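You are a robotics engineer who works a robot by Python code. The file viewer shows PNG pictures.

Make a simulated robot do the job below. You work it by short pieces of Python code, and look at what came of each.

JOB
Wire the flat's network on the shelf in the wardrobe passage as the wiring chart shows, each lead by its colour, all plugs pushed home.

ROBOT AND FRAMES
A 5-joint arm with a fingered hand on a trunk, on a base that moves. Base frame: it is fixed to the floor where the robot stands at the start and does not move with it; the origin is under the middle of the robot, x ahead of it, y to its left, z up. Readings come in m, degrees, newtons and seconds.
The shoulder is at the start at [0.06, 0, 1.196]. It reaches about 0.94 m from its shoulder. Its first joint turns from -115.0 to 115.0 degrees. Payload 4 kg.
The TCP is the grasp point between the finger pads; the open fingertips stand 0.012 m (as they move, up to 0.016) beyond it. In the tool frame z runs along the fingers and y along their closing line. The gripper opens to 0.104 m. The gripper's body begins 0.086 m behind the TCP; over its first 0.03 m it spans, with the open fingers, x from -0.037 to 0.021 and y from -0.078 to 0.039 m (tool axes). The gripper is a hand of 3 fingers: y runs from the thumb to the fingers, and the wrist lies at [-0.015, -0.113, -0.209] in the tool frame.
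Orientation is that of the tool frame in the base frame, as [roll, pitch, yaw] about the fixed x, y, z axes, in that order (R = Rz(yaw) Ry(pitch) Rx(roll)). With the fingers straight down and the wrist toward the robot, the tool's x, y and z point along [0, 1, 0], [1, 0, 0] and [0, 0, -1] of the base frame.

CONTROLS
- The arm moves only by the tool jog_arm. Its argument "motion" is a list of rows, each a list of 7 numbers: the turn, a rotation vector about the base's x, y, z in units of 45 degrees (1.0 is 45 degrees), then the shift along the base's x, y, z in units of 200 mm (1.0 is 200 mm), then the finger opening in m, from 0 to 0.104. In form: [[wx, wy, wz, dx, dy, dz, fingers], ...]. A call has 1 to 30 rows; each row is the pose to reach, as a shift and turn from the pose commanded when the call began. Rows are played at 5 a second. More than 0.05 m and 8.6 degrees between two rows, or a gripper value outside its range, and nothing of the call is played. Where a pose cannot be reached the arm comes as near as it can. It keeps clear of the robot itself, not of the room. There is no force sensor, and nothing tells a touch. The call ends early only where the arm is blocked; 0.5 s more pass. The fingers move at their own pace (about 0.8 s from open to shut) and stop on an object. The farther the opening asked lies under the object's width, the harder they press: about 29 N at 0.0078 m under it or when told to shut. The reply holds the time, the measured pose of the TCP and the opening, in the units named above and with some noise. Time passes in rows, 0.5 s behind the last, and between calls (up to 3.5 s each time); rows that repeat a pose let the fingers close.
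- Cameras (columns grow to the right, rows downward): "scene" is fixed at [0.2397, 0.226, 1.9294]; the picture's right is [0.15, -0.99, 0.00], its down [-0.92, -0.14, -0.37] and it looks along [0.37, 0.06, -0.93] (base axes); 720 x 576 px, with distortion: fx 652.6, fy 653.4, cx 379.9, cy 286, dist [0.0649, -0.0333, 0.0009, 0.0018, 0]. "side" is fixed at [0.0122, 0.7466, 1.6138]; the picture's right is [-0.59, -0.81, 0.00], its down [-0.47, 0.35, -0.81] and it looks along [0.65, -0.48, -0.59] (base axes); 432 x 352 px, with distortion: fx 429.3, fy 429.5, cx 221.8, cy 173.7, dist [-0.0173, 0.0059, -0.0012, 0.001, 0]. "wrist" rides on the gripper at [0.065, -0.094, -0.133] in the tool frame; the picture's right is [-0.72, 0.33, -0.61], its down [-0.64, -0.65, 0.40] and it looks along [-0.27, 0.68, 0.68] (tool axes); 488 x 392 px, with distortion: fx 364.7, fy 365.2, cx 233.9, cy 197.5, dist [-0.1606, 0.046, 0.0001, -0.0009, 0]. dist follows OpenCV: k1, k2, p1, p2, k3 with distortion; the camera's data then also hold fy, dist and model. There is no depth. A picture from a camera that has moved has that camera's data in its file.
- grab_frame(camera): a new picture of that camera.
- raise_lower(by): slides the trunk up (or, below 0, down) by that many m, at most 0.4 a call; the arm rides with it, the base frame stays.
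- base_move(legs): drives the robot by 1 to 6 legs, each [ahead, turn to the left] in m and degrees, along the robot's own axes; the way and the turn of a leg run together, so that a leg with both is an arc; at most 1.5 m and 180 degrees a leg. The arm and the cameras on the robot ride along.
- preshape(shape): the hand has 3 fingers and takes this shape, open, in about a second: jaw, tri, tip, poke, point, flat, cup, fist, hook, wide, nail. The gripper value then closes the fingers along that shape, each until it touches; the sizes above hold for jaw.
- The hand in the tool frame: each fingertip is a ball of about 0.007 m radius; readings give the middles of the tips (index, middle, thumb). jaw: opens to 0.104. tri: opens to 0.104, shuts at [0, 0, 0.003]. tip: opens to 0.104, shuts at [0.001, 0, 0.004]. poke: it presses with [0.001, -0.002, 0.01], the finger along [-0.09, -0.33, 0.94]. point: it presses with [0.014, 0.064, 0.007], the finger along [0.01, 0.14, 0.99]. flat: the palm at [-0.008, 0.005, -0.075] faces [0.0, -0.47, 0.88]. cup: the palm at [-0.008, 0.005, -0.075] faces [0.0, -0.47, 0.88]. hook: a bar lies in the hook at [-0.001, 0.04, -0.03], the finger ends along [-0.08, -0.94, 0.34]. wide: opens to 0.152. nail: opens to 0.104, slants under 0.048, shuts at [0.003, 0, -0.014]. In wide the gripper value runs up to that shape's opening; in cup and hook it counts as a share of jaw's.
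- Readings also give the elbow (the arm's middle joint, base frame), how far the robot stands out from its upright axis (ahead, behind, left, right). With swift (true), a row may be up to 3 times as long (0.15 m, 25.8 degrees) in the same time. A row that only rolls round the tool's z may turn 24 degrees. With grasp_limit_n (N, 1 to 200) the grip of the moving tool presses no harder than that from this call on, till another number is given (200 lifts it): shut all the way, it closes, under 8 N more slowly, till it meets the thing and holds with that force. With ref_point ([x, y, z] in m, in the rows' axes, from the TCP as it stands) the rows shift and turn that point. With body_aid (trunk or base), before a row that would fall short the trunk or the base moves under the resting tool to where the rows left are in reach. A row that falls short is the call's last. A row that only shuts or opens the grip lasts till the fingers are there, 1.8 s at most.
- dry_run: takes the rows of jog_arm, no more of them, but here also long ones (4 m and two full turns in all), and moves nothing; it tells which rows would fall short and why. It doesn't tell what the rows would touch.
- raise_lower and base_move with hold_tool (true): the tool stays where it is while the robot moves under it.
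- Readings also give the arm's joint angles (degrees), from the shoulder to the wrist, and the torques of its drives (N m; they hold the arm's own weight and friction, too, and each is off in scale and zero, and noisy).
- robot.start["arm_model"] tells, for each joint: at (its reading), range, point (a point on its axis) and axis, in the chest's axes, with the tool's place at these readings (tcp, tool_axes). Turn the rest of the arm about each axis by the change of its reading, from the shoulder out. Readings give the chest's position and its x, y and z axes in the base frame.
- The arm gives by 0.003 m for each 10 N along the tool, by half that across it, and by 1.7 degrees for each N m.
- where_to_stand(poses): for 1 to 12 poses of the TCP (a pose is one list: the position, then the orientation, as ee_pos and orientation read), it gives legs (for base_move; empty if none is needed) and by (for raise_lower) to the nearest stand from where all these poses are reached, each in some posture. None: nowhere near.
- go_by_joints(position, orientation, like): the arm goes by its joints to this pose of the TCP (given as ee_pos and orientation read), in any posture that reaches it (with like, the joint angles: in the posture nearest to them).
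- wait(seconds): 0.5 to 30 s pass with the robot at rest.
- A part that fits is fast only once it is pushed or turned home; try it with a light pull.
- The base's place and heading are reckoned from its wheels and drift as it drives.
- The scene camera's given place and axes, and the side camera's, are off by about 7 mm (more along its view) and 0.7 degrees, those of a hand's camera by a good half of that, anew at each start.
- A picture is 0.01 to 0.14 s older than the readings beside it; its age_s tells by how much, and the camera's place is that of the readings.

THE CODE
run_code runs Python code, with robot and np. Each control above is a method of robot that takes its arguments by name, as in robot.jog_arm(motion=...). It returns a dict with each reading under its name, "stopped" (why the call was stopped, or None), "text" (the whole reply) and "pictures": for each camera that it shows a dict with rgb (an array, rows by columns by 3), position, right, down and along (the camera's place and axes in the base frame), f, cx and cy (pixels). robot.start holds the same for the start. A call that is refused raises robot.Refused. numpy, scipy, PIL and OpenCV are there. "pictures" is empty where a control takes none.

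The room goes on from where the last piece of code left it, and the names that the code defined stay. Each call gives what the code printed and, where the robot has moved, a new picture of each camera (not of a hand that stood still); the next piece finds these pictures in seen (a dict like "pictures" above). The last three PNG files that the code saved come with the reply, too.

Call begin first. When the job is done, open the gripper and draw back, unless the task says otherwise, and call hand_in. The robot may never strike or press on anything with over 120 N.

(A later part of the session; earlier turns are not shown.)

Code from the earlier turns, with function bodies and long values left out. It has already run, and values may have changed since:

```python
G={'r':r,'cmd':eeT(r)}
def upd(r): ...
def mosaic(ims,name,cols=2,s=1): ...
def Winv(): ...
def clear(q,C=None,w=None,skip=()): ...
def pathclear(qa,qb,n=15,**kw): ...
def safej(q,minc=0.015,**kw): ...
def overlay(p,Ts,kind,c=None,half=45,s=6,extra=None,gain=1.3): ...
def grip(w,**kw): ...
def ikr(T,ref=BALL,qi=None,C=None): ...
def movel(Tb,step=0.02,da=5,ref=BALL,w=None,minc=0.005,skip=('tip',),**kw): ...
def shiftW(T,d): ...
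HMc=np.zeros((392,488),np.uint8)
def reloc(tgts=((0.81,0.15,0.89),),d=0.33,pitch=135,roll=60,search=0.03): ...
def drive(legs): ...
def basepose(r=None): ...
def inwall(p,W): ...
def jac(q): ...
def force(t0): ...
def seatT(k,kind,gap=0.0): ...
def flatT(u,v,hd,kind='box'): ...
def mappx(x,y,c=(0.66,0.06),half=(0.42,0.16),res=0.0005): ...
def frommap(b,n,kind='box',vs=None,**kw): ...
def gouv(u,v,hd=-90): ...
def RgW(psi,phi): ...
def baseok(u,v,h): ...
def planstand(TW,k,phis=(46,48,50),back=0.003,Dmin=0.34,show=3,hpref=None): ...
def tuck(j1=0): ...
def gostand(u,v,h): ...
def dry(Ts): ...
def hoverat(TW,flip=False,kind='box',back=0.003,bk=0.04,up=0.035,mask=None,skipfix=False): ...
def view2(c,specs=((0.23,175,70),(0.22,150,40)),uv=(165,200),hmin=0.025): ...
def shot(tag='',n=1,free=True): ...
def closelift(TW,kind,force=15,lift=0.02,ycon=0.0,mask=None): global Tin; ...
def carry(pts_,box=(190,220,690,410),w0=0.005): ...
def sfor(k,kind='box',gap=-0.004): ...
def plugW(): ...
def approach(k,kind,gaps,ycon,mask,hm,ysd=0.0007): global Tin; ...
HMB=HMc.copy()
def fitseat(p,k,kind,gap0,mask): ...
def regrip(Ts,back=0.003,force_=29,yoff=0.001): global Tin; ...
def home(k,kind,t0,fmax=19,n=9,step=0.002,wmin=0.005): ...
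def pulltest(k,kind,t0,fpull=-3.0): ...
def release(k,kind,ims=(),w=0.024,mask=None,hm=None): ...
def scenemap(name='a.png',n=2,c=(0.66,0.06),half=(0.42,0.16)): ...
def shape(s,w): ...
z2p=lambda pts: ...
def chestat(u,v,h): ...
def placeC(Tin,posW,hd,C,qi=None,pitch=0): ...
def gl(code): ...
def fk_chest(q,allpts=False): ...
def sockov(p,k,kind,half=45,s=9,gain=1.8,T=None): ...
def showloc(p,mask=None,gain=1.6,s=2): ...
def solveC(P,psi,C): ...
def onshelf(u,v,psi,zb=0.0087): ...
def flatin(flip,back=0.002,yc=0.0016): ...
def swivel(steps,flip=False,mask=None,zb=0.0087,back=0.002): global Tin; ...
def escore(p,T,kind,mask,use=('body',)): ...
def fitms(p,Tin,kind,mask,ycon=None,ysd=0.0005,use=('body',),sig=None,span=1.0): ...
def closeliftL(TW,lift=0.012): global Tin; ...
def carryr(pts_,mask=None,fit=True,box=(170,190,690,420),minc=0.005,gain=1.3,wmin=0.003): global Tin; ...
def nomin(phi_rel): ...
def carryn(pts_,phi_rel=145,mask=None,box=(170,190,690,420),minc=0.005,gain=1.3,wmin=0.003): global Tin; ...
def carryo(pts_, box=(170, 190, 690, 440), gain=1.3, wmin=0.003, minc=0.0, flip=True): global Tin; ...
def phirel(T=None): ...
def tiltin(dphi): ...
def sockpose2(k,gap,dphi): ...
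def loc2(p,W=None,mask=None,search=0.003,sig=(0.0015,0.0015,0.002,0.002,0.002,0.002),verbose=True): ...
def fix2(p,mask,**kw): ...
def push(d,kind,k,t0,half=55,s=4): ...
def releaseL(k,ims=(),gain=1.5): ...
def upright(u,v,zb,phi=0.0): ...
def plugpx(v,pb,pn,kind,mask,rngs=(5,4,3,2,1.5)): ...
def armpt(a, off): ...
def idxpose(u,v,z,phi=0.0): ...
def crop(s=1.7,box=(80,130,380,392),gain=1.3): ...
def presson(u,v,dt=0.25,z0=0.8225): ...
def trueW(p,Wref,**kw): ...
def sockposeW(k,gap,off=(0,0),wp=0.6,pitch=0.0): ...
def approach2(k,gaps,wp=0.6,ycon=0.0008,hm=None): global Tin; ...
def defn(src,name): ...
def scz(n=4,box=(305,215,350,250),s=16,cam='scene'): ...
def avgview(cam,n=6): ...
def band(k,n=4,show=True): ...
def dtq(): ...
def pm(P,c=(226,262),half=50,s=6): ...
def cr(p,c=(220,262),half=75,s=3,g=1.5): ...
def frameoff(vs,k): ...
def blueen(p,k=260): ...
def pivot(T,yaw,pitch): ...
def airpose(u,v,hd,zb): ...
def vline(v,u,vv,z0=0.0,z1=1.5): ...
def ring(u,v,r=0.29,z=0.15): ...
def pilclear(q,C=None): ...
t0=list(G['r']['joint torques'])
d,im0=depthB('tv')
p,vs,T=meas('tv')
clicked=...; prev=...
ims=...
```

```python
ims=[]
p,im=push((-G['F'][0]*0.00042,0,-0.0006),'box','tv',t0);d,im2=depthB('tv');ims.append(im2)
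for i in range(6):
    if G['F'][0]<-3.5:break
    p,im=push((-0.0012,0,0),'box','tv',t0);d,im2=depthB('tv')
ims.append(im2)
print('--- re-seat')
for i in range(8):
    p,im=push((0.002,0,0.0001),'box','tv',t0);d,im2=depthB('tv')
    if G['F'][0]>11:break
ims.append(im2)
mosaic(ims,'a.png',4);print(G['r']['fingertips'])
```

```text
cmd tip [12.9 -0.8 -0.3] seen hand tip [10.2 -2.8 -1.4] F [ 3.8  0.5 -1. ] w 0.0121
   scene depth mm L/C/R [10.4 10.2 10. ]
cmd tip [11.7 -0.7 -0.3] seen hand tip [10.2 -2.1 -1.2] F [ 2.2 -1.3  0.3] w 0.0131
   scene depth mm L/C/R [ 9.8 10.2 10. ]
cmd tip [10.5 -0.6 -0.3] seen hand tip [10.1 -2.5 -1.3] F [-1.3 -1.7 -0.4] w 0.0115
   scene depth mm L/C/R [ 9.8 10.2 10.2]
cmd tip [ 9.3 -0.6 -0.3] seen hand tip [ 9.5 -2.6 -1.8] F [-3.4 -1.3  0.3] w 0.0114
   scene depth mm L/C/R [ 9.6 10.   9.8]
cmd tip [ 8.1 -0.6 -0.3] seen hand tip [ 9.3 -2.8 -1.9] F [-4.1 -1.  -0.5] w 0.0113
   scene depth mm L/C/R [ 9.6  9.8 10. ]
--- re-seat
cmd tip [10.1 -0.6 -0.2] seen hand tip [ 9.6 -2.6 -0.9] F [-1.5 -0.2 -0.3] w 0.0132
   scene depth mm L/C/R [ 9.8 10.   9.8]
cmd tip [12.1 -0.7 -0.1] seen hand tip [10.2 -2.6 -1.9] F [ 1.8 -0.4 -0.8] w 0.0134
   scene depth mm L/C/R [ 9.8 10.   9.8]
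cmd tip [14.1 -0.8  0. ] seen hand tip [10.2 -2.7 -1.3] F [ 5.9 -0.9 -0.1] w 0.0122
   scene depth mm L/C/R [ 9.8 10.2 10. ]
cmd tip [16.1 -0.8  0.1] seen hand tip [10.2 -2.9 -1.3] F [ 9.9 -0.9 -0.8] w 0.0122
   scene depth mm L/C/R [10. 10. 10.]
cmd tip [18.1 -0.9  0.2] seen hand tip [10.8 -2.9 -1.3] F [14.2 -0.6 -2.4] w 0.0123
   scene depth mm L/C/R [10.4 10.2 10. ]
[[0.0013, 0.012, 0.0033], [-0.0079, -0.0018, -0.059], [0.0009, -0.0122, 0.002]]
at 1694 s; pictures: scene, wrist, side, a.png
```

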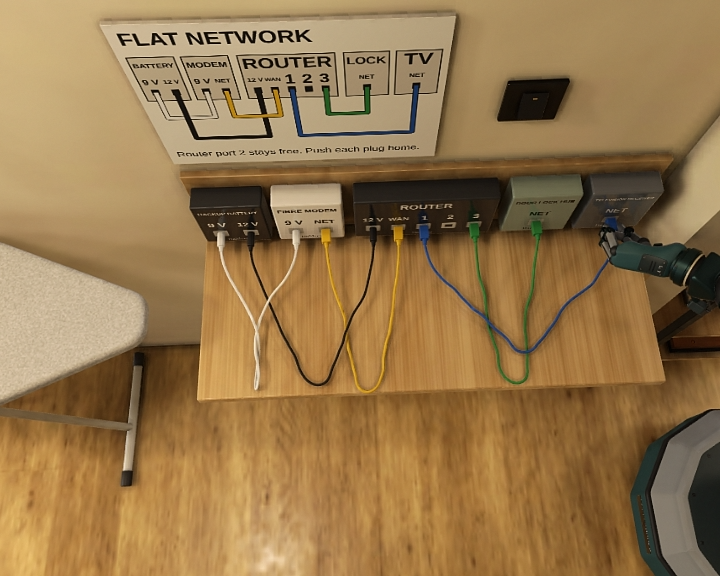

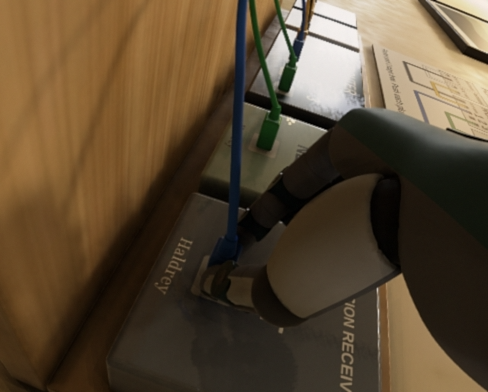

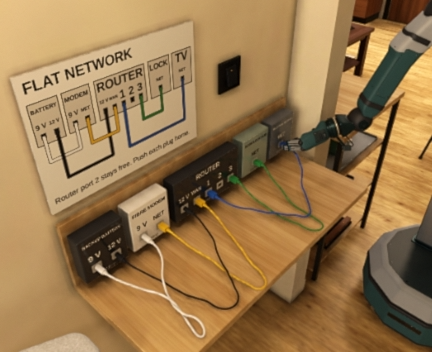

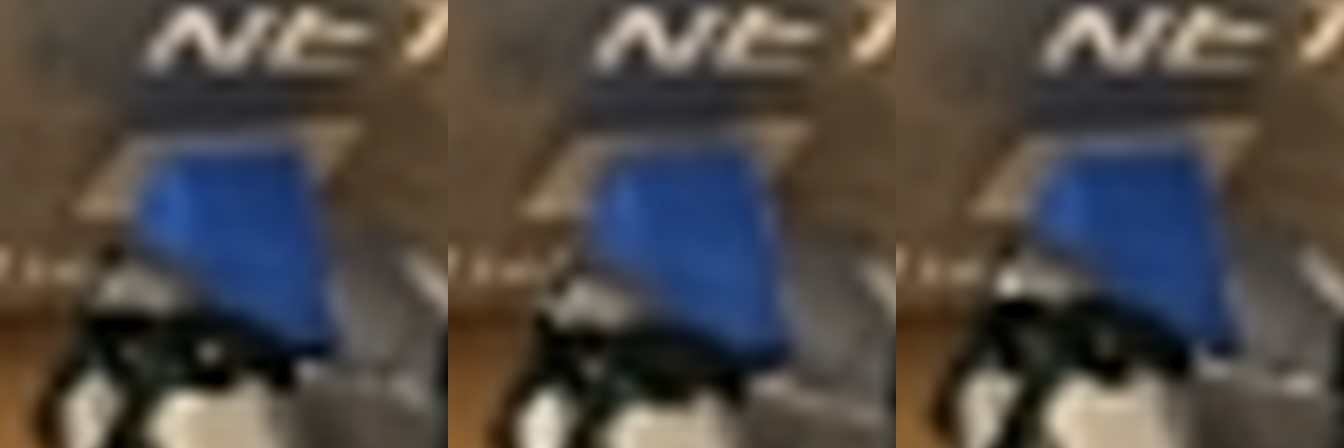

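```python
p,im=push((-0.0058,0,-0.0003),'box','tv',t0)
Tz=G['cmd'].copy();Tz[:3,3]-=Tz[:3,2]*0.018;Tz=shiftW(Tz,(0,0,0.012));T2=shiftW(Tz,(-0.02,0,0.03))
print('tool z in wall',(Winv()@G['cmd'])[:3,2].round(2))
for T_ in (Tz,T2):
    r_=ikr(T_);print(r_ if not isinstance(r_,tuple) else [np.round(x,3) if not isinstance(x,str) else x for x in r_])
```

```text
cmd tip [12.3 -0.7 -0.1] seen hand tip [10.6 -2.5 -1.2] F [ 2.5 -0.8 -1.4] w 0.0124
tool z in wall [ 0.88  0.09 -0.46]
[array([ 42.913,  49.68 ,   0.   , 108.996,   0.   , -49.544, -68.397]), array([[-0.472, -0.302,  0.828,  0.832],
       [-0.076,  0.95 ,  0.303, -0.107],
       [-0.878,  0.081, -0.471,  0.888],
       [ 0.   ,  0.   ,  0.   ,  1.   ]]), np.float64(0.0), np.float64(0.915)]
[array([ 41.662,  44.   ,   0.   , 113.551,   0.   , -48.407, -67.937]), array([[-0.476, -0.32 ,  0.819,  0.813],
       [-0.082,  0.944,  0.321, -0.111],
       [-0.876,  0.086, -0.475,  0.918],
       [ 0.   ,  0.   ,  0.   ,  1.   ]]), np.float64(0.0), np.float64(2.099)]
at 1696 s; pictures: scene, wrist, side
```

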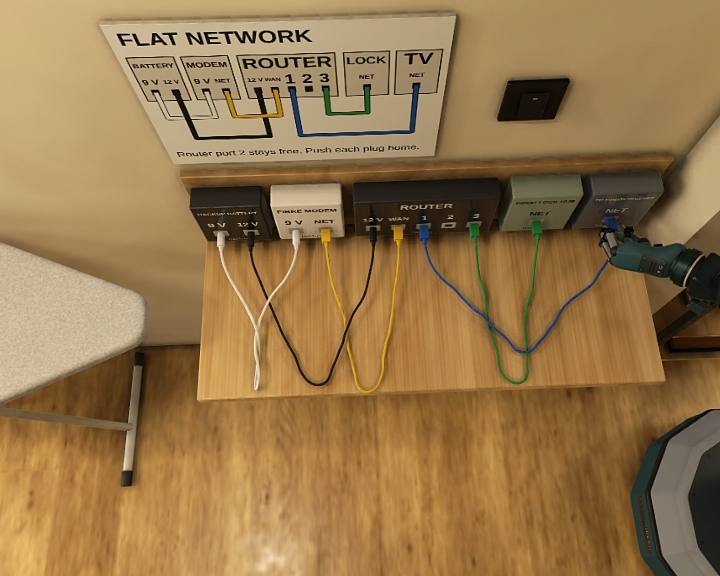

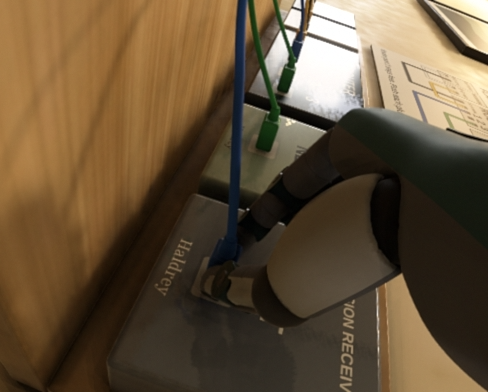

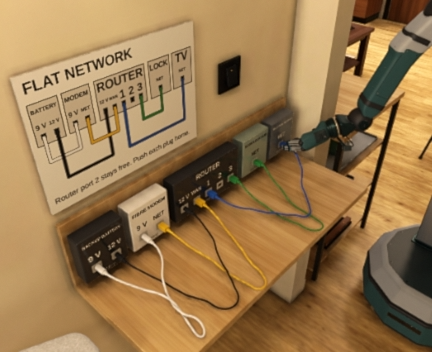

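```python
print(pilclear(ikr(Tz)[0]),pilclear(ikr(T2)[0]))
Ts=releaseB('tv');print(G['r']['stopped'],pilclear(G['r']['joint angles']));depthB('tv');depthB('r1')
```

```text
(0.0291, 'palm') (0.0366, 'palm')
loc2 n 7 med px 0.04 rot [ 0.06 -0.01  0.02] shift mm [-0.2  0.2  0.6]
fit n 49 med px 0.19 d deg [ 0.4 -0.1  0.8] mm [-0.52  0.   -0.12]
gap mm 0.53 off [ 0.2 -0.1] rpy [ 0.4 -0.1  0.8]
None (0.0349, 'palm')
   scene depth mm L/C/R [ 9.8 10.   9.6]
   scene depth mm L/C/R [ 9.8 10.   9.8]
at 1699 s; pictures: scene, wrist, side, a.png
```

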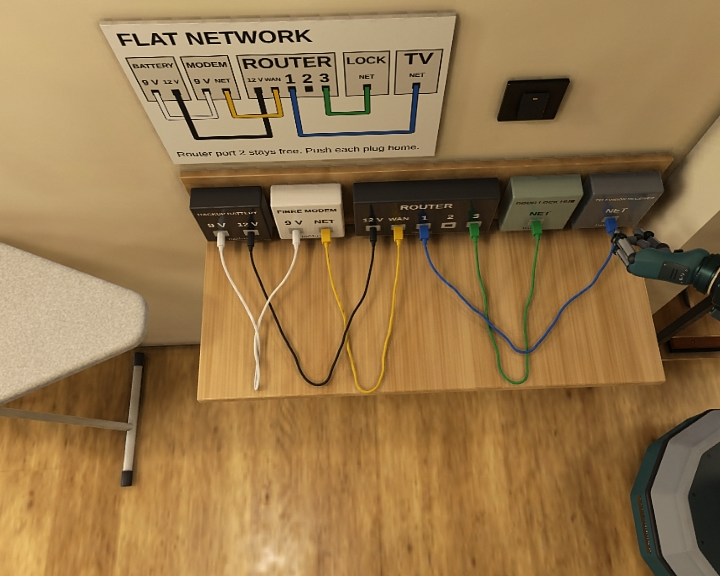

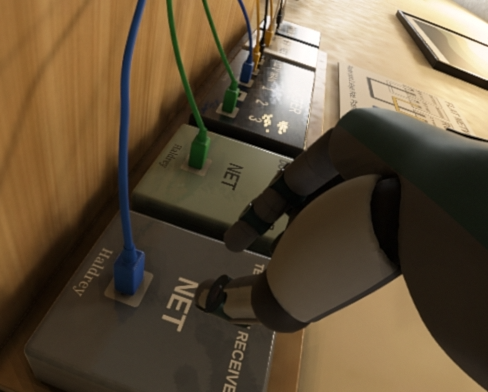

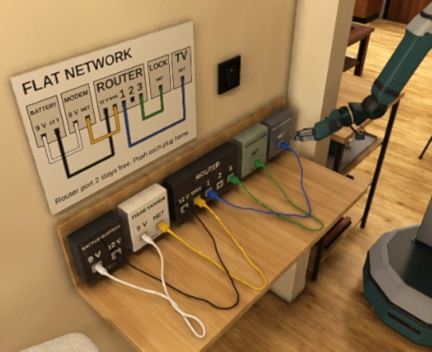

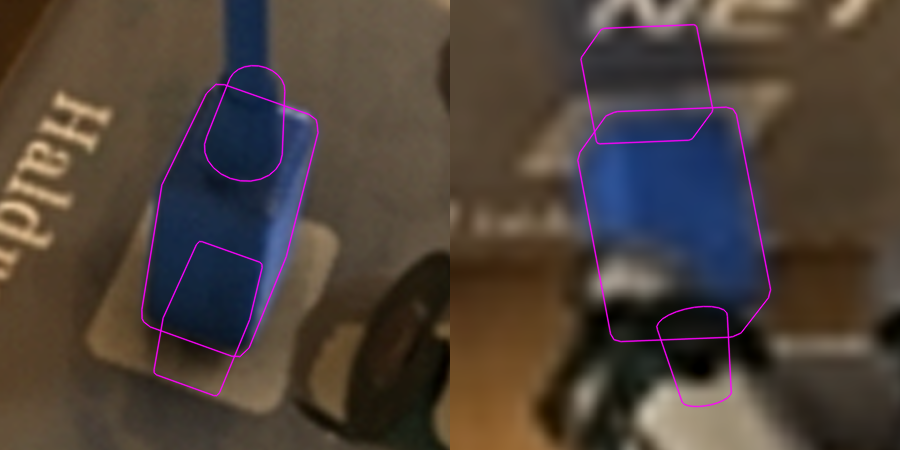

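```python
defn('''
def pinchT(k,a=38,back=0.004,kind='box'):
    a=np.radians(a);z=np.array([np.cos(a),0,-np.sin(a)]);y=np.array([0,1,0.]);R=np.c_[np.cross(y,z),y,z]
    Ts=seatT(k,kind);P=(Ts@np.array([-back,0,0,1]))[:3];T=np.eye(4);T[:3,:3]=R;T[:3,3]=P-R@BALL;return T
''','pinchT')
qi=np.array(G['r']['joint angles'])
for k in('rW','r1'):
  for a in (32,38,45):
    best=[]
    for v in np.arange(-0.75,-0.35,0.01):
        C=chestat(0.233,v,91);q,M,ep,eo=ikr(G['W']@pinchT(k,a),qi=qi,C=C);best.append((eo+ep*1e3,v,q.round(0),clear(q,C,0.021,skip=('tip',))))
    b=min(best,key=lambda x:x[0]);print(k,a,round(b[0],2),round(b[1],3),b[2],b[3])
movel(shiftW(G['cmd'],(-0.05,0.02,0.05)),step=0.015,minc=0.0)
tuck(20);print(G['r']['joint angles'],np.round(basepose(),3))
```

```text
rW 32 0.09 -0.41 [ 49.  56.   0.  92.   0. -33. -69.] (0.0397, 'thumb-boxes')
rW 38 0.09 -0.45 [ 47.  58.   0.  83.   0. -22. -65.] (0.037, 'thumb-boxes')
rW 45 0.08 -0.51 [ 44.  64.   0.  67.   0.  -7. -59.] (0.0335, 'finger-boxes')
r1 32 0.23 -0.45 [ 50.  56.   0.  93.   0. -34. -70.] (0.0397, 'finger-boxes')
r1 38 0.19 -0.49 [ 48.  58.   0.  84.   0. -23. -65.] (0.0371, 'finger-boxes')
r1 45 0.08 -0.56 [ 44.  65.   0.  66.   0.  -6. -59.] (0.0335, 'thumb-boxes')
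[20.2, -5.1, 0.0, 125.2, 0.0, 40.0, 60.0] [ 0.3   -0.798 89.487]
at 1706 s; pictures: scene, wrist, side
```

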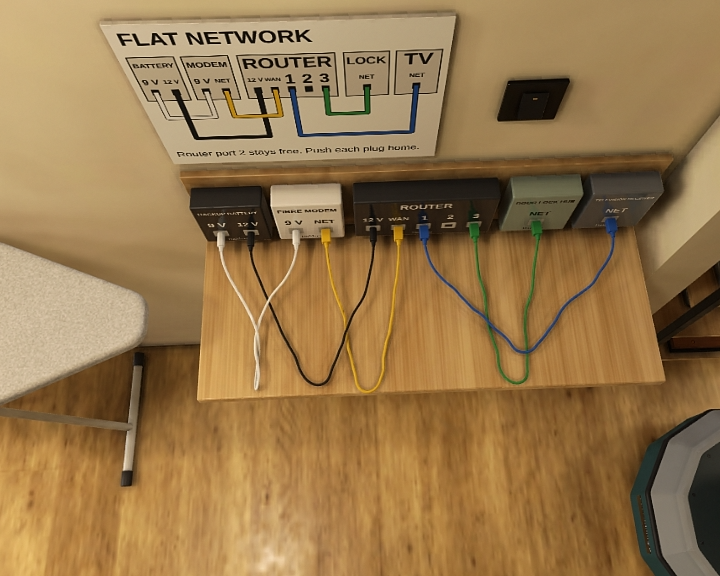

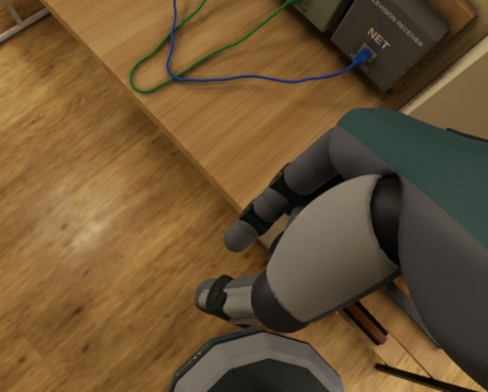

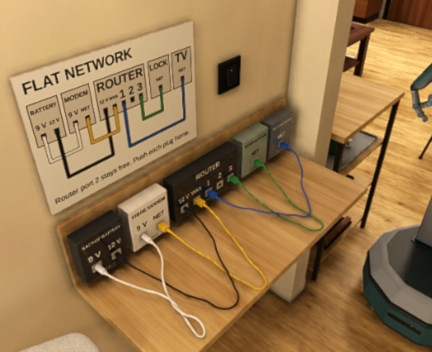

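```python
u0,v0,h0=basepose();d=np.array([0.225-u0,-0.56-v0]);a=np.degrees(np.arctan2(d[1],d[0]));print(a,np.linalg.norm(d))
drive([[0,a-h0],[float(np.linalg.norm(d)),0]]);u0,v0,h0=basepose();drive([[0,91-h0]])
ps=reloc(tgts=((0.81,0.05,0.89),),d=0.33,pitch=125,roll=0,search=0.03)
print(baseok(*basepose()))
```

```text
107.38639381440066 0.24963237434695795
base [  0.2247  -0.5566 107.2144]
base [ 0.2247 -0.5565 91.2949]
loc n 11 rms px 0.05 rot [-0.22 -0.05  0.19] shift mm [-0.5  0.3  0.1] 
base [ 0.224  -0.5559 91.0913]
0.012241686438431487
at 1716 s; pictures: scene, wrist, side
```

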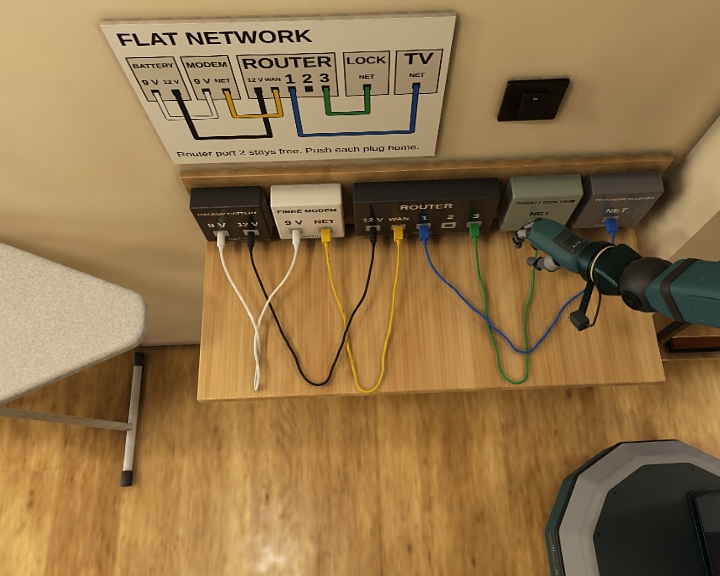

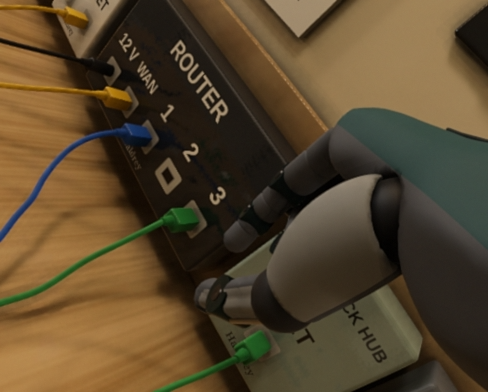

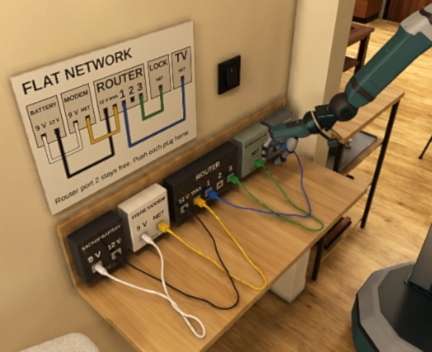

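```python
print(clear(G['r']['joint angles']))
movel(shiftW(G['cmd'],(-0.06,0,0.02)))
drive([[0.06,0]])
def best_pinch(k,kind='box'):
    qi=np.array([48,58,0,84,0,-23,-65.]);o=[]
    for a in np.arange(28,52,1.0):
        q,M,ep,eo=ikr(G['W']@pinchT(k,a,kind=kind),qi=qi);o.append((eo+ep*1e3,a,q,M))
    b=min(o,key=lambda x:x[0]);print(k,'a',b[1],'err',round(b[0],2),b[2].round(1));return b[3]
Tg=best_pinch('r1');best_pinch('rW')
Tpre=Tg.copy();Tpre[:3,3]-=Tpre[:3,2]*0.018;Tpre=shiftW(Tpre,(0,0,0.012));Tpre2=shiftW(Tpre,(-0.02,0,0.04))
q,M,ep,eo=ikr(Tpre2,qi=[48,58,0,84,0,-23,-65.]);print(q,ep,eo,pathclear(G['r']['joint angles'],q))
safej(q,0.02)
p=fix2(shot('v',3),HMB,search=0.012)
for k in('r1','rW','r3'):
    print(k);fitseat(p,k,'box',0.0,HMc|HMB)
mosaic([overlay(inwall(p,p['W']),[seatT(k,'box')],'box',half=35,s=7,gain=1.7) for k in('r1','rW','r3')],'a.png',3)
```

```text
(0.068, 'finger-boxes')
base [ 0.2234 -0.497  91.0496]
r1 a 37.0 err 0.04 [ 47.6  59.2   0.   81.6   0.  -22.  -65.5]
rW a 42.0 err 0.2 [ 45.4  63.4   0.   69.6   0.  -10.6 -61.3]
[ 45.8218  48.3558   0.      90.801    0.     -20.3186 -64.5639] 8.075896192919725e-07 1.579441101014051 (0.0442, 'tip-boxes')
loc2 n 34 med px 0.06 rot [ 0.08 -0.02  0.04] shift mm [ 1.5 -1.2 -1.7]
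r1
fit n 66 med px 0.12 d deg [ 0.  -1.3  0.6] mm [-0.33 -0.18 -0.18]
gap mm 0.34 off [-0.   0.1] rpy [ 0.  -1.3  0.6]
rW
fit n 61 med px 0.15 d deg [ 0.4 -1.5 -0.6] mm [-1.01  0.07  0.15]
gap mm 1.01 off [-0.1  0.5] rpy [ 0.4 -1.5 -0.6]
r3
fit n 0 med px nan d deg [0. 0. 0.] mm [0. 0. 0.]
gap mm -0.00 off [0. 0.] rpy [0. 0. 0.]
at 1722 s; pictures: scene, wrist, side, a.png
```

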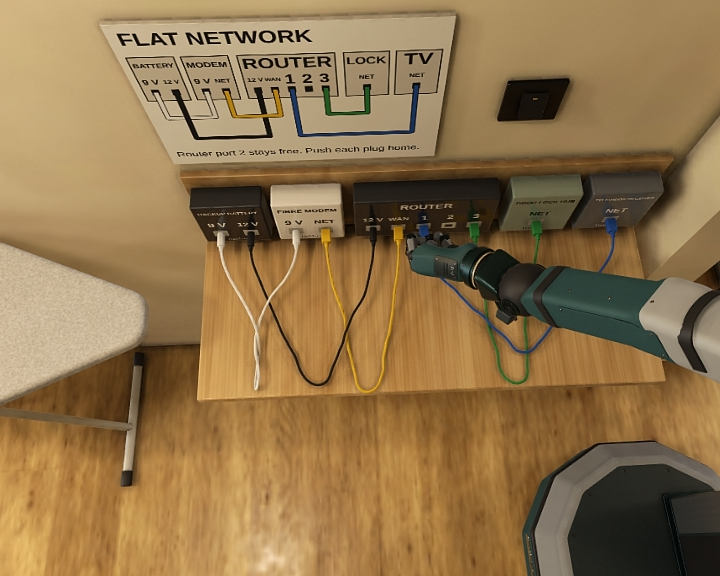

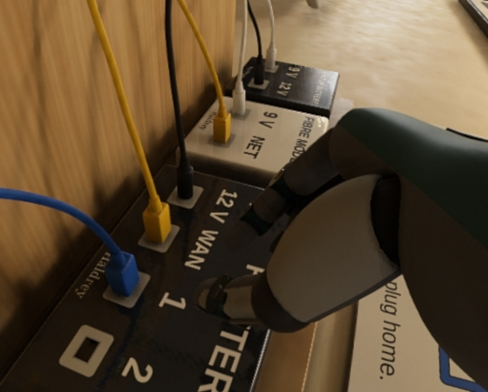

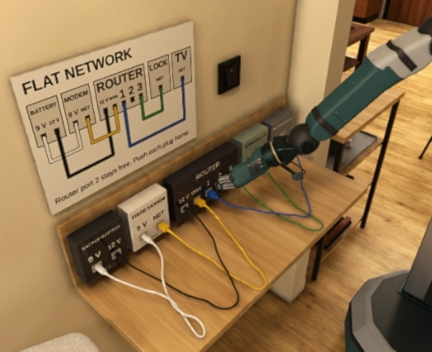

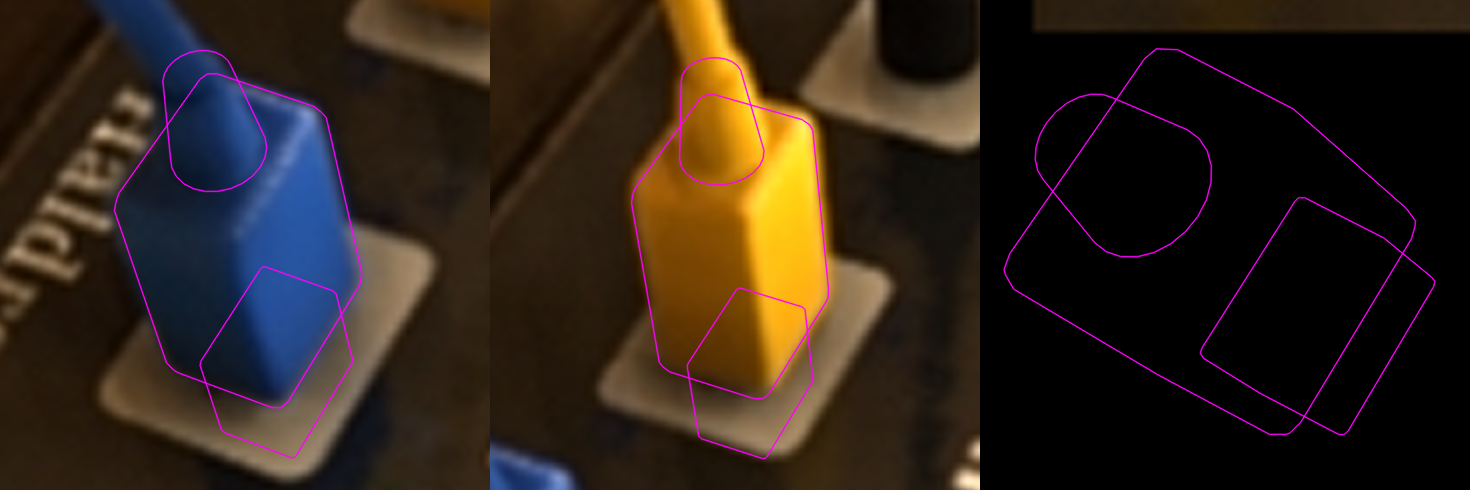

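```python
defn('''
def repush(k,fmax=16):
    global Tin
    Tg=best_pinch(k);Tpre=Tg.copy();Tpre[:3,3]-=Tpre[:3,2]*0.012;Tpre=shiftW(Tpre,(0,0,0.014))
    grip(0.023);movel(shiftW(Tpre,(-0.01,0,0.02)),step=0.015,minc=0.0);movel(Tpre,step=0.008,minc=0.0)
    p=fix2(shot('push',2),HMB,search=0.005);Tg=best_pinch(k);ft=np.array(G['r']['fingertips']);off=(ft[0,1]+ft[2,1])/2;print('finger mid y',off)
    movel(Tg,step=0.005,minc=-0.02);p=fix2(shot('push',2),HMB,search=0.004);print('ball-plug',((wpos(G['cmd'],BALL)-seatT(k,'box')[:3,3])*1e3).round(1))
    upd(robot.wait(seconds=0.5));t0=list(G['r']['joint torques']);Tin=np.linalg.inv(Winv()@G['cmd'])@seatT(k,'box')
    grip(0.0,grasp_limit_n=29);upd(robot.wait(seconds=0.5));G['F']=force(t0);print('w',G['r']['width'],G['r']['fingertips'][::2],'F',G['F'])
    return t0
''','repush')
t0=repush('r1')
p,im=push((0.0005,0,0),'box','r1',t0);d,im2=depthB('r1');mosaic([im,im2],'a.png',2)
```

```text
r1 a 37.0 err 0.14 [ 47.8  59.4   0.   81.5   0.  -22.2 -65.5]
loc2 n 18 med px 0.07 rot [-0.05  0.03  0.06] shift mm [-0.9  0.3  0.8]
r1 a 37.0 err 0.12 [ 47.7  59.3   0.   81.6   0.  -22.1 -65.5]
finger mid y -0.0002999999999999999
loc2 n 9 med px 0.06 rot [-0.05 -0.   -0.04] shift mm [ 0.2 -0.4  0.4]
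ball-plug [-4.3  0.5 -0.3]
w 0.0079 [[0.0012, 0.0119, 0.0041], [0.0, -0.0119, 0.0024]] F [-1.9  1.5 -0.4]
cmd tip [12.5 -0.   0. ] seen hand tip [12.4 -0.3  0. ] F [-1.5  1.3 -0.3] w 0.0079
   scene depth mm L/C/R [ 9.8 10.  10. ]
at 1729 s; pictures: scene, wrist, side, a.png
```

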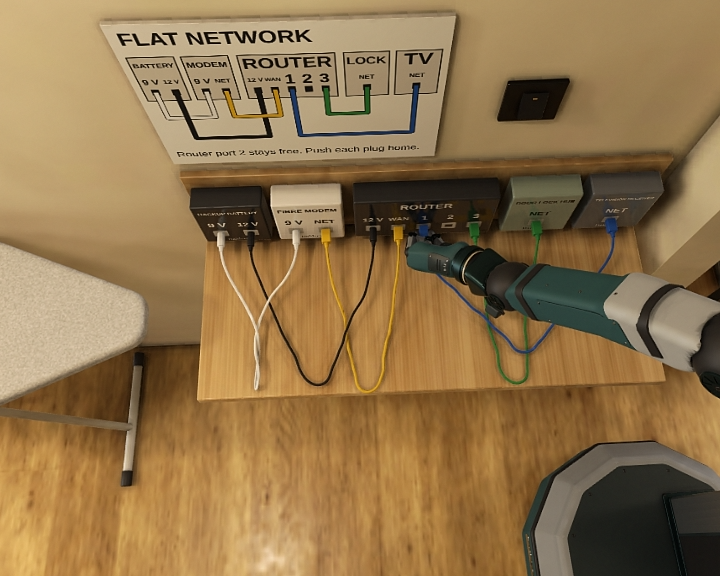

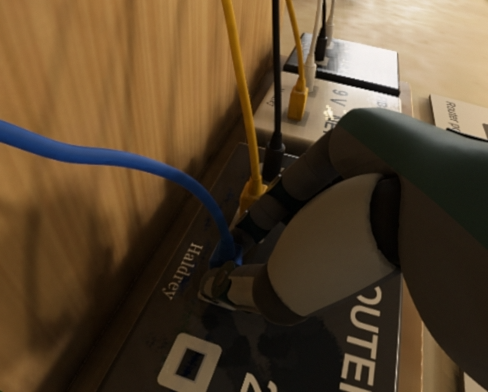

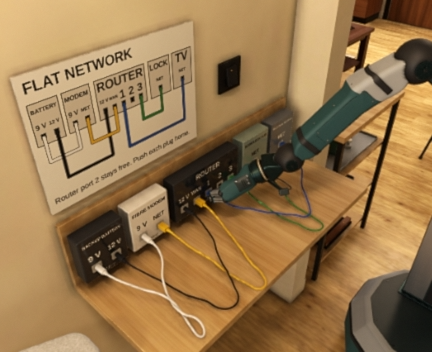

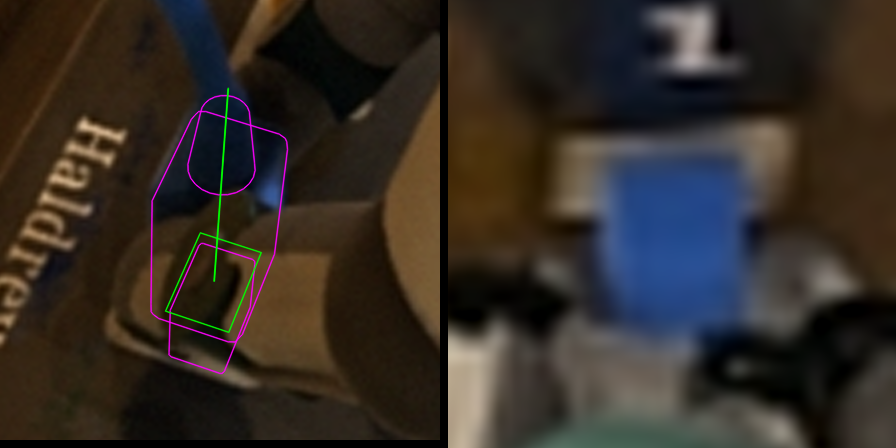

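```python
ims=[]
for i in range(7):
    F=G['F']
    p,im=push((0.0016,float(np.clip(-F[1]*0.0002,-0.0004,0.0004)),float(np.clip(-F[2]*0.00015,-0.0004,0.0004))),'box','r1',t0);d,im2=depthB('r1');ims+=[im2]
    ft=np.array(G['r']['fingertips']);print('   tips',ft[0,1]-ft[2,1])
    if G['F'][0]>14 or ft[0,1]-ft[2,1]<0.02:break
mosaic(ims[-3:]+[im],'a.png',4)
```

```text
cmd tip [14.1 -0.3  0.1] seen hand tip [12.8 -0.3  0.1] F [ 1.6 -0.4  0.8] w 0.008
   scene depth mm L/C/R [10. 10. 10.]
   tips 0.0242
cmd tip [15.7 -0.3 -0. ] seen hand tip [13.2 -0.5  0.1] F [ 5.9 -0.5  0.1] w 0.008
   scene depth mm L/C/R [10.  10.2 10. ]
   tips 0.024800000000000003
cmd tip [17.3 -0.2 -0. ] seen hand tip [13.8 -0.1  0.2] F [ 9.2  0.5 -0.5] w 0.0081
   scene depth mm L/C/R [10.2 10.  10. ]
   tips 0.024800000000000003
cmd tip [18.9 -0.4  0.1] seen hand tip [14.  -0.4  0.7] F [11.8  0.4 -1.2] w 0.008
   scene depth mm L/C/R [10.2 10.2 10.2]
   tips 0.024800000000000003
cmd tip [20.5 -0.5  0.3] seen hand tip [14.3 -0.6  0.7] F [12.7  0.3  0.6] w 0.008
   scene depth mm L/C/R [10.4 10.8 -7.8]
   tips 0.022600000000000002
cmd tip [22.1 -0.6  0.2] seen hand tip [14.7 -0.8  0.8] F [16.1 -0.3 -0. ] w 0.0081
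   scene depth mm L/C/R [10.4 10.8 10.8]
   tips 0.022600000000000002
at 1735 s; pictures: scene, wrist, side, a.png
```

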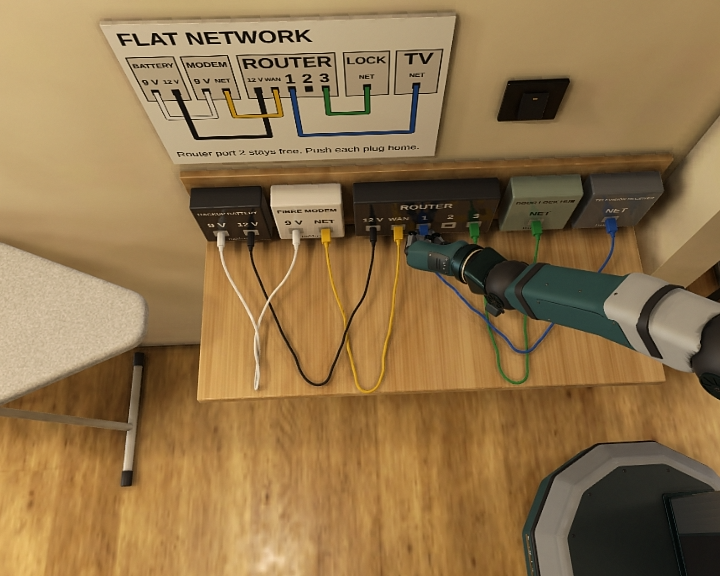

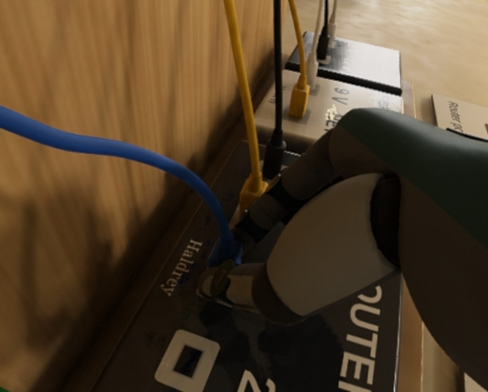

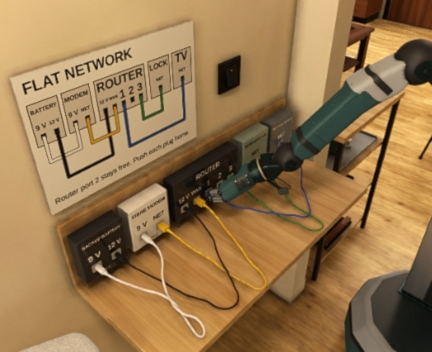

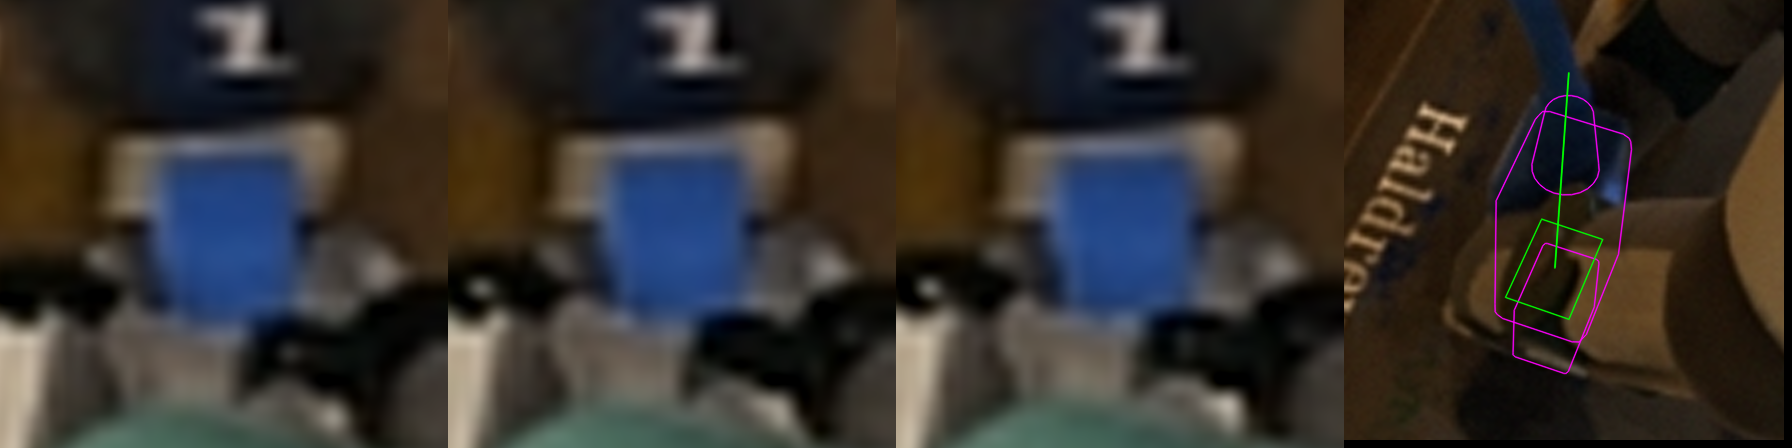

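```python
p,im=push((-0.0055,0,-0.0002),'box','r1',t0);depthB('r1')
Ts=releaseB('r1');depthB('r1')
p=fix2(shot('v',3),HMB,search=0.006)
for k in('r1','rW'):
    print(k);fitseat(p,k,'box',0.0,HMc|HMB)
```

```text
cmd tip [16.6 -0.5 -0.1] seen hand tip [13.7 -0.7  0.7] F [6.8 0.7 0. ] w 0.008
   scene depth mm L/C/R [10.2 10.6 10.4]
loc2 n 20 med px 0.05 rot [0.12 0.01 0.03] shift mm [-0.6  0.4 -0.5]
fit n 37 med px 0.13 d deg [-0.3 -1.8  0.2] mm [-0.49  0.   -0.  ]
gap mm 0.50 off [0.  0.4] rpy [-0.3 -1.8  0.2]
   scene depth mm L/C/R [10.  10.  10.2]
loc2 n 29 med px 0.07 rot [-0.27  0.04 -0.04] shift mm [0.7 0.2 0.9]
r1
fit n 68 med px 0.17 d deg [-0.3 -1.6  0.3] mm [-0.37  0.07  0.1 ]
gap mm 0.38 off [0.1 0.5] rpy [-0.3 -1.6  0.3]
rW
fit n 55 med px 0.18 d deg [ 0.6 -1.3 -0.1] mm [-1.04  0.07  0.16]
gap mm 1.04 off [0.  0.4] rpy [ 0.6 -1.3 -0.1]
at 1741 s; pictures: scene, wrist, side, a.png
```

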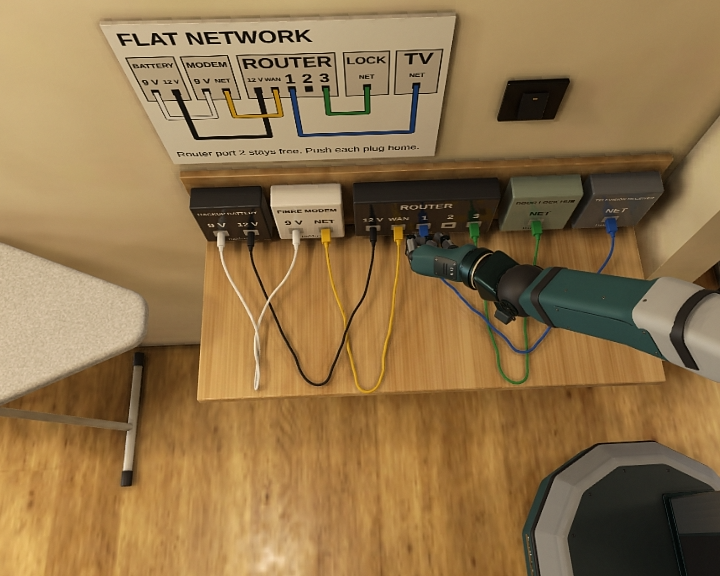

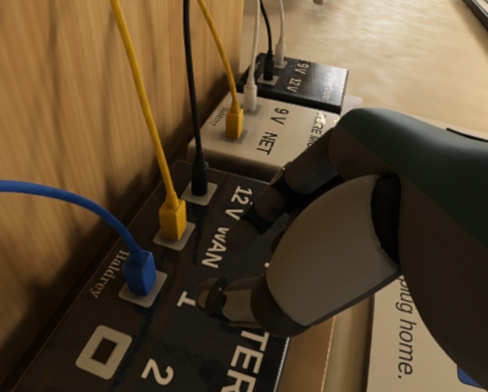

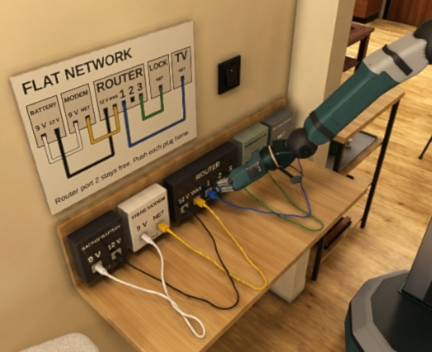

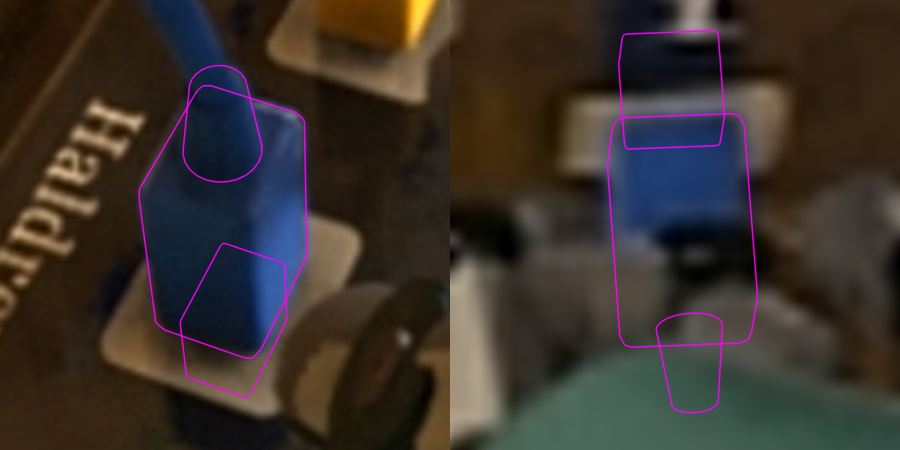

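```python
defn('''
def depthY(k,n=3):
    v=avgview('scene',n);a=v['rgb'].astype(float);c=(a[...,0]-a[...,2])
    f=lambda d,dv=0:fproj(v,SK[k]+np.array([d-0.012,dv,0.006]))[0]
    ys=[]
    for dv in(0.004,0,-0.004):
        ds=np.arange(0.016,0.002,-0.0001);P=np.array([f(d,dv) for d in ds]);pr=map_coordinates(c,[P[:,1],P[:,0]],order=1);h=(pr.max()+pr.min())/2
        i=np.argmax(pr>h);ys.append(ds[i])
    print('   scene depth mm L/C/R',(np.array(ys)*1e3).round(1));cc=fproj(v,SK[k])[0]
    return ys[1],overlay(v,[],'box',c=cc+[0,3],half=14,s=16,gain=1.2)
''','depthY')
depthY('mN',4);d,i0=depthY('rW',4)
movel(shiftW(G['cmd'],(0,0.046,0.005)),step=0.015)
p=fix2(shot('v',3),HMB,search=0.006);fitseat(p,'rW','box',0.0,HMc|HMB)
t0=repush('rW')
p,im=push((0.0005,0,0),'box','rW',t0);d,im2=depthY('rW');mosaic([i0,im,im2],'a.png',3)
```

```text
scene depth mm L/C/R [10.6 10.6 10.7]
   scene depth mm L/C/R [10.4 10.4 10.5]
loc2 n 27 med px 0.06 rot [ 0.21 -0.04  0.02] shift mm [ 0.2  0.  -0.7]
fit n 70 med px 0.12 d deg [-0.  -1.7 -0.5] mm [-1.06  0.17  0.22]
gap mm 1.07 off [0.  0.6] rpy [-0.  -1.7 -0.5]
rW a 42.0 err 0.03 [ 45.4  63.8   0.   69.1   0.  -10.5 -61.4]
loc2 n 7 med px 0.07 rot [-0.18 -0.01  0.02] shift mm [-0.3  0.1 -0. ]
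rW a 42.0 err 0.1 [ 45.4  63.8   0.   69.1   0.  -10.4 -61.5]
finger mid y -0.0002500000000000002
loc2 n 10 med px 0.03 rot [-0.15 -0.02  0.02] shift mm [-0.3 -0.8  0.4]
ball-plug [-3.7  0.9 -0.2]
w 0.0105 [[0.0009, 0.0107, 0.0042], [0.0, -0.0128, 0.0015]] F [-1.4 -0.4  0.3]
cmd tip [12.5 -0.   0. ] seen hand tip [12.2 -0.3 -0.1] F [-1.1  1.  -0.8] w 0.0105
   scene depth mm L/C/R [10.6 10.5 10.5]
at 1750 s; pictures: scene, wrist, side, a.png
```

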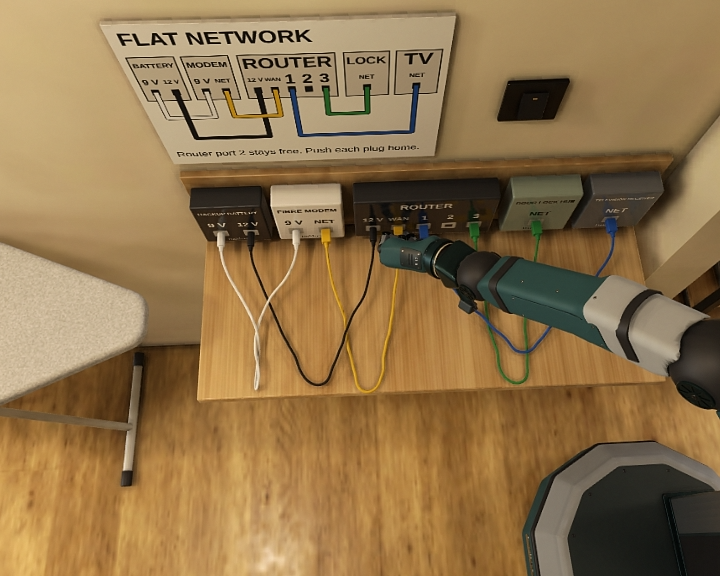

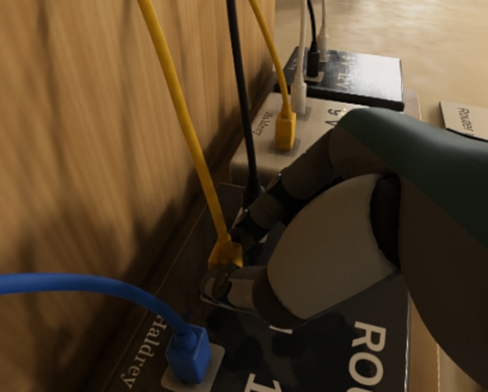

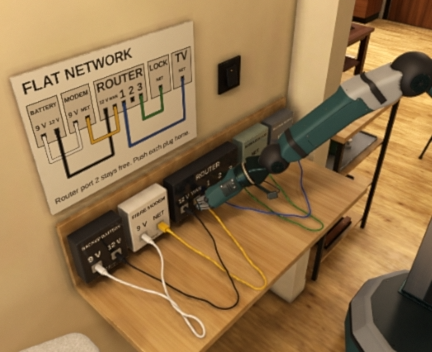

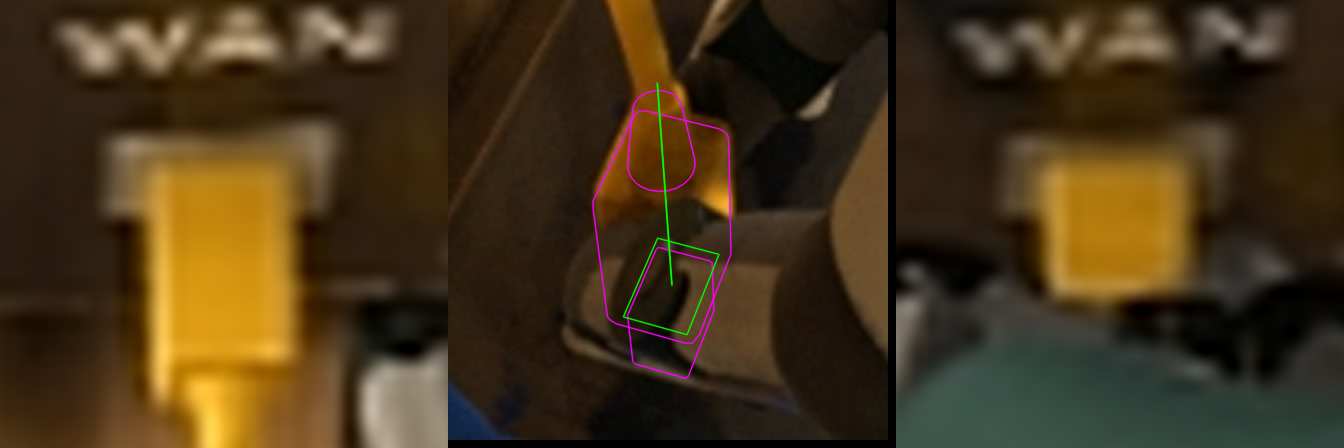

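```python
ims=[]
for i in range(8):
    F=G['F']
    p,im=push((0.0016,float(np.clip(-F[1]*0.0002,-0.0004,0.0004)),float(np.clip(-F[2]*0.00015,-0.0004,0.0004))),'box','rW',t0);d,im2=depthY('rW');ims+=[im2]
    ft=np.array(G['r']['fingertips']);print('   tips',round(ft[0,1]-ft[2,1],4))
    if G['F'][0]>15 or ft[0,1]-ft[2,1]<0.02:break
mosaic(ims[-3:]+[im],'a.png',4)
```

```text
cmd tip [14.1 -0.2  0.1] seen hand tip [12.8 -0.3  0. ] F [ 2.   0.4 -0.8] w 0.0105
   scene depth mm L/C/R [10.6 10.6 10.6]
   tips 0.0236
cmd tip [15.7 -0.4  0.3] seen hand tip [13.1 -0.3  0.1] F [ 4.2 -0.3 -0.2] w 0.0106
   scene depth mm L/C/R [10.5 10.4 10.4]
   tips 0.0236
cmd tip [17.3 -0.3  0.3] seen hand tip [13.3 -0.2  0.3] F [ 6.6 -0.9 -0. ] w 0.0106
   scene depth mm L/C/R [10.6 10.5 10.5]
   tips 0.0236
cmd tip [18.9 -0.2  0.3] seen hand tip [13.8 -0.2  0.4] F [ 8.8 -0.7 -0. ] w 0.0108
   scene depth mm L/C/R [10.9 10.7 10.7]
   tips 0.0236
cmd tip [20.5 -0.1  0.4] seen hand tip [14.2 -0.2  0.5] F [12.5 -0.3 -0.5] w 0.0108
   scene depth mm L/C/R [11.  10.9 10.8]
   tips 0.023
cmd tip [22.1 -0.   0.4] seen hand tip [14.9 -0.3  0.6] F [14.5 -0.8  0.1] w 0.0108
   scene depth mm L/C/R [11.  10.9 10.7]
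   tips 0.023
cmd tip [23.7  0.1  0.4] seen hand tip [14.9 -0.3  0.6] F [16.7 -0.2 -0.5] w 0.0108
   scene depth mm L/C/R [11.1 10.9 10.8]
   tips 0.023
at 1756 s; pictures: scene, wrist, side, a.png
```

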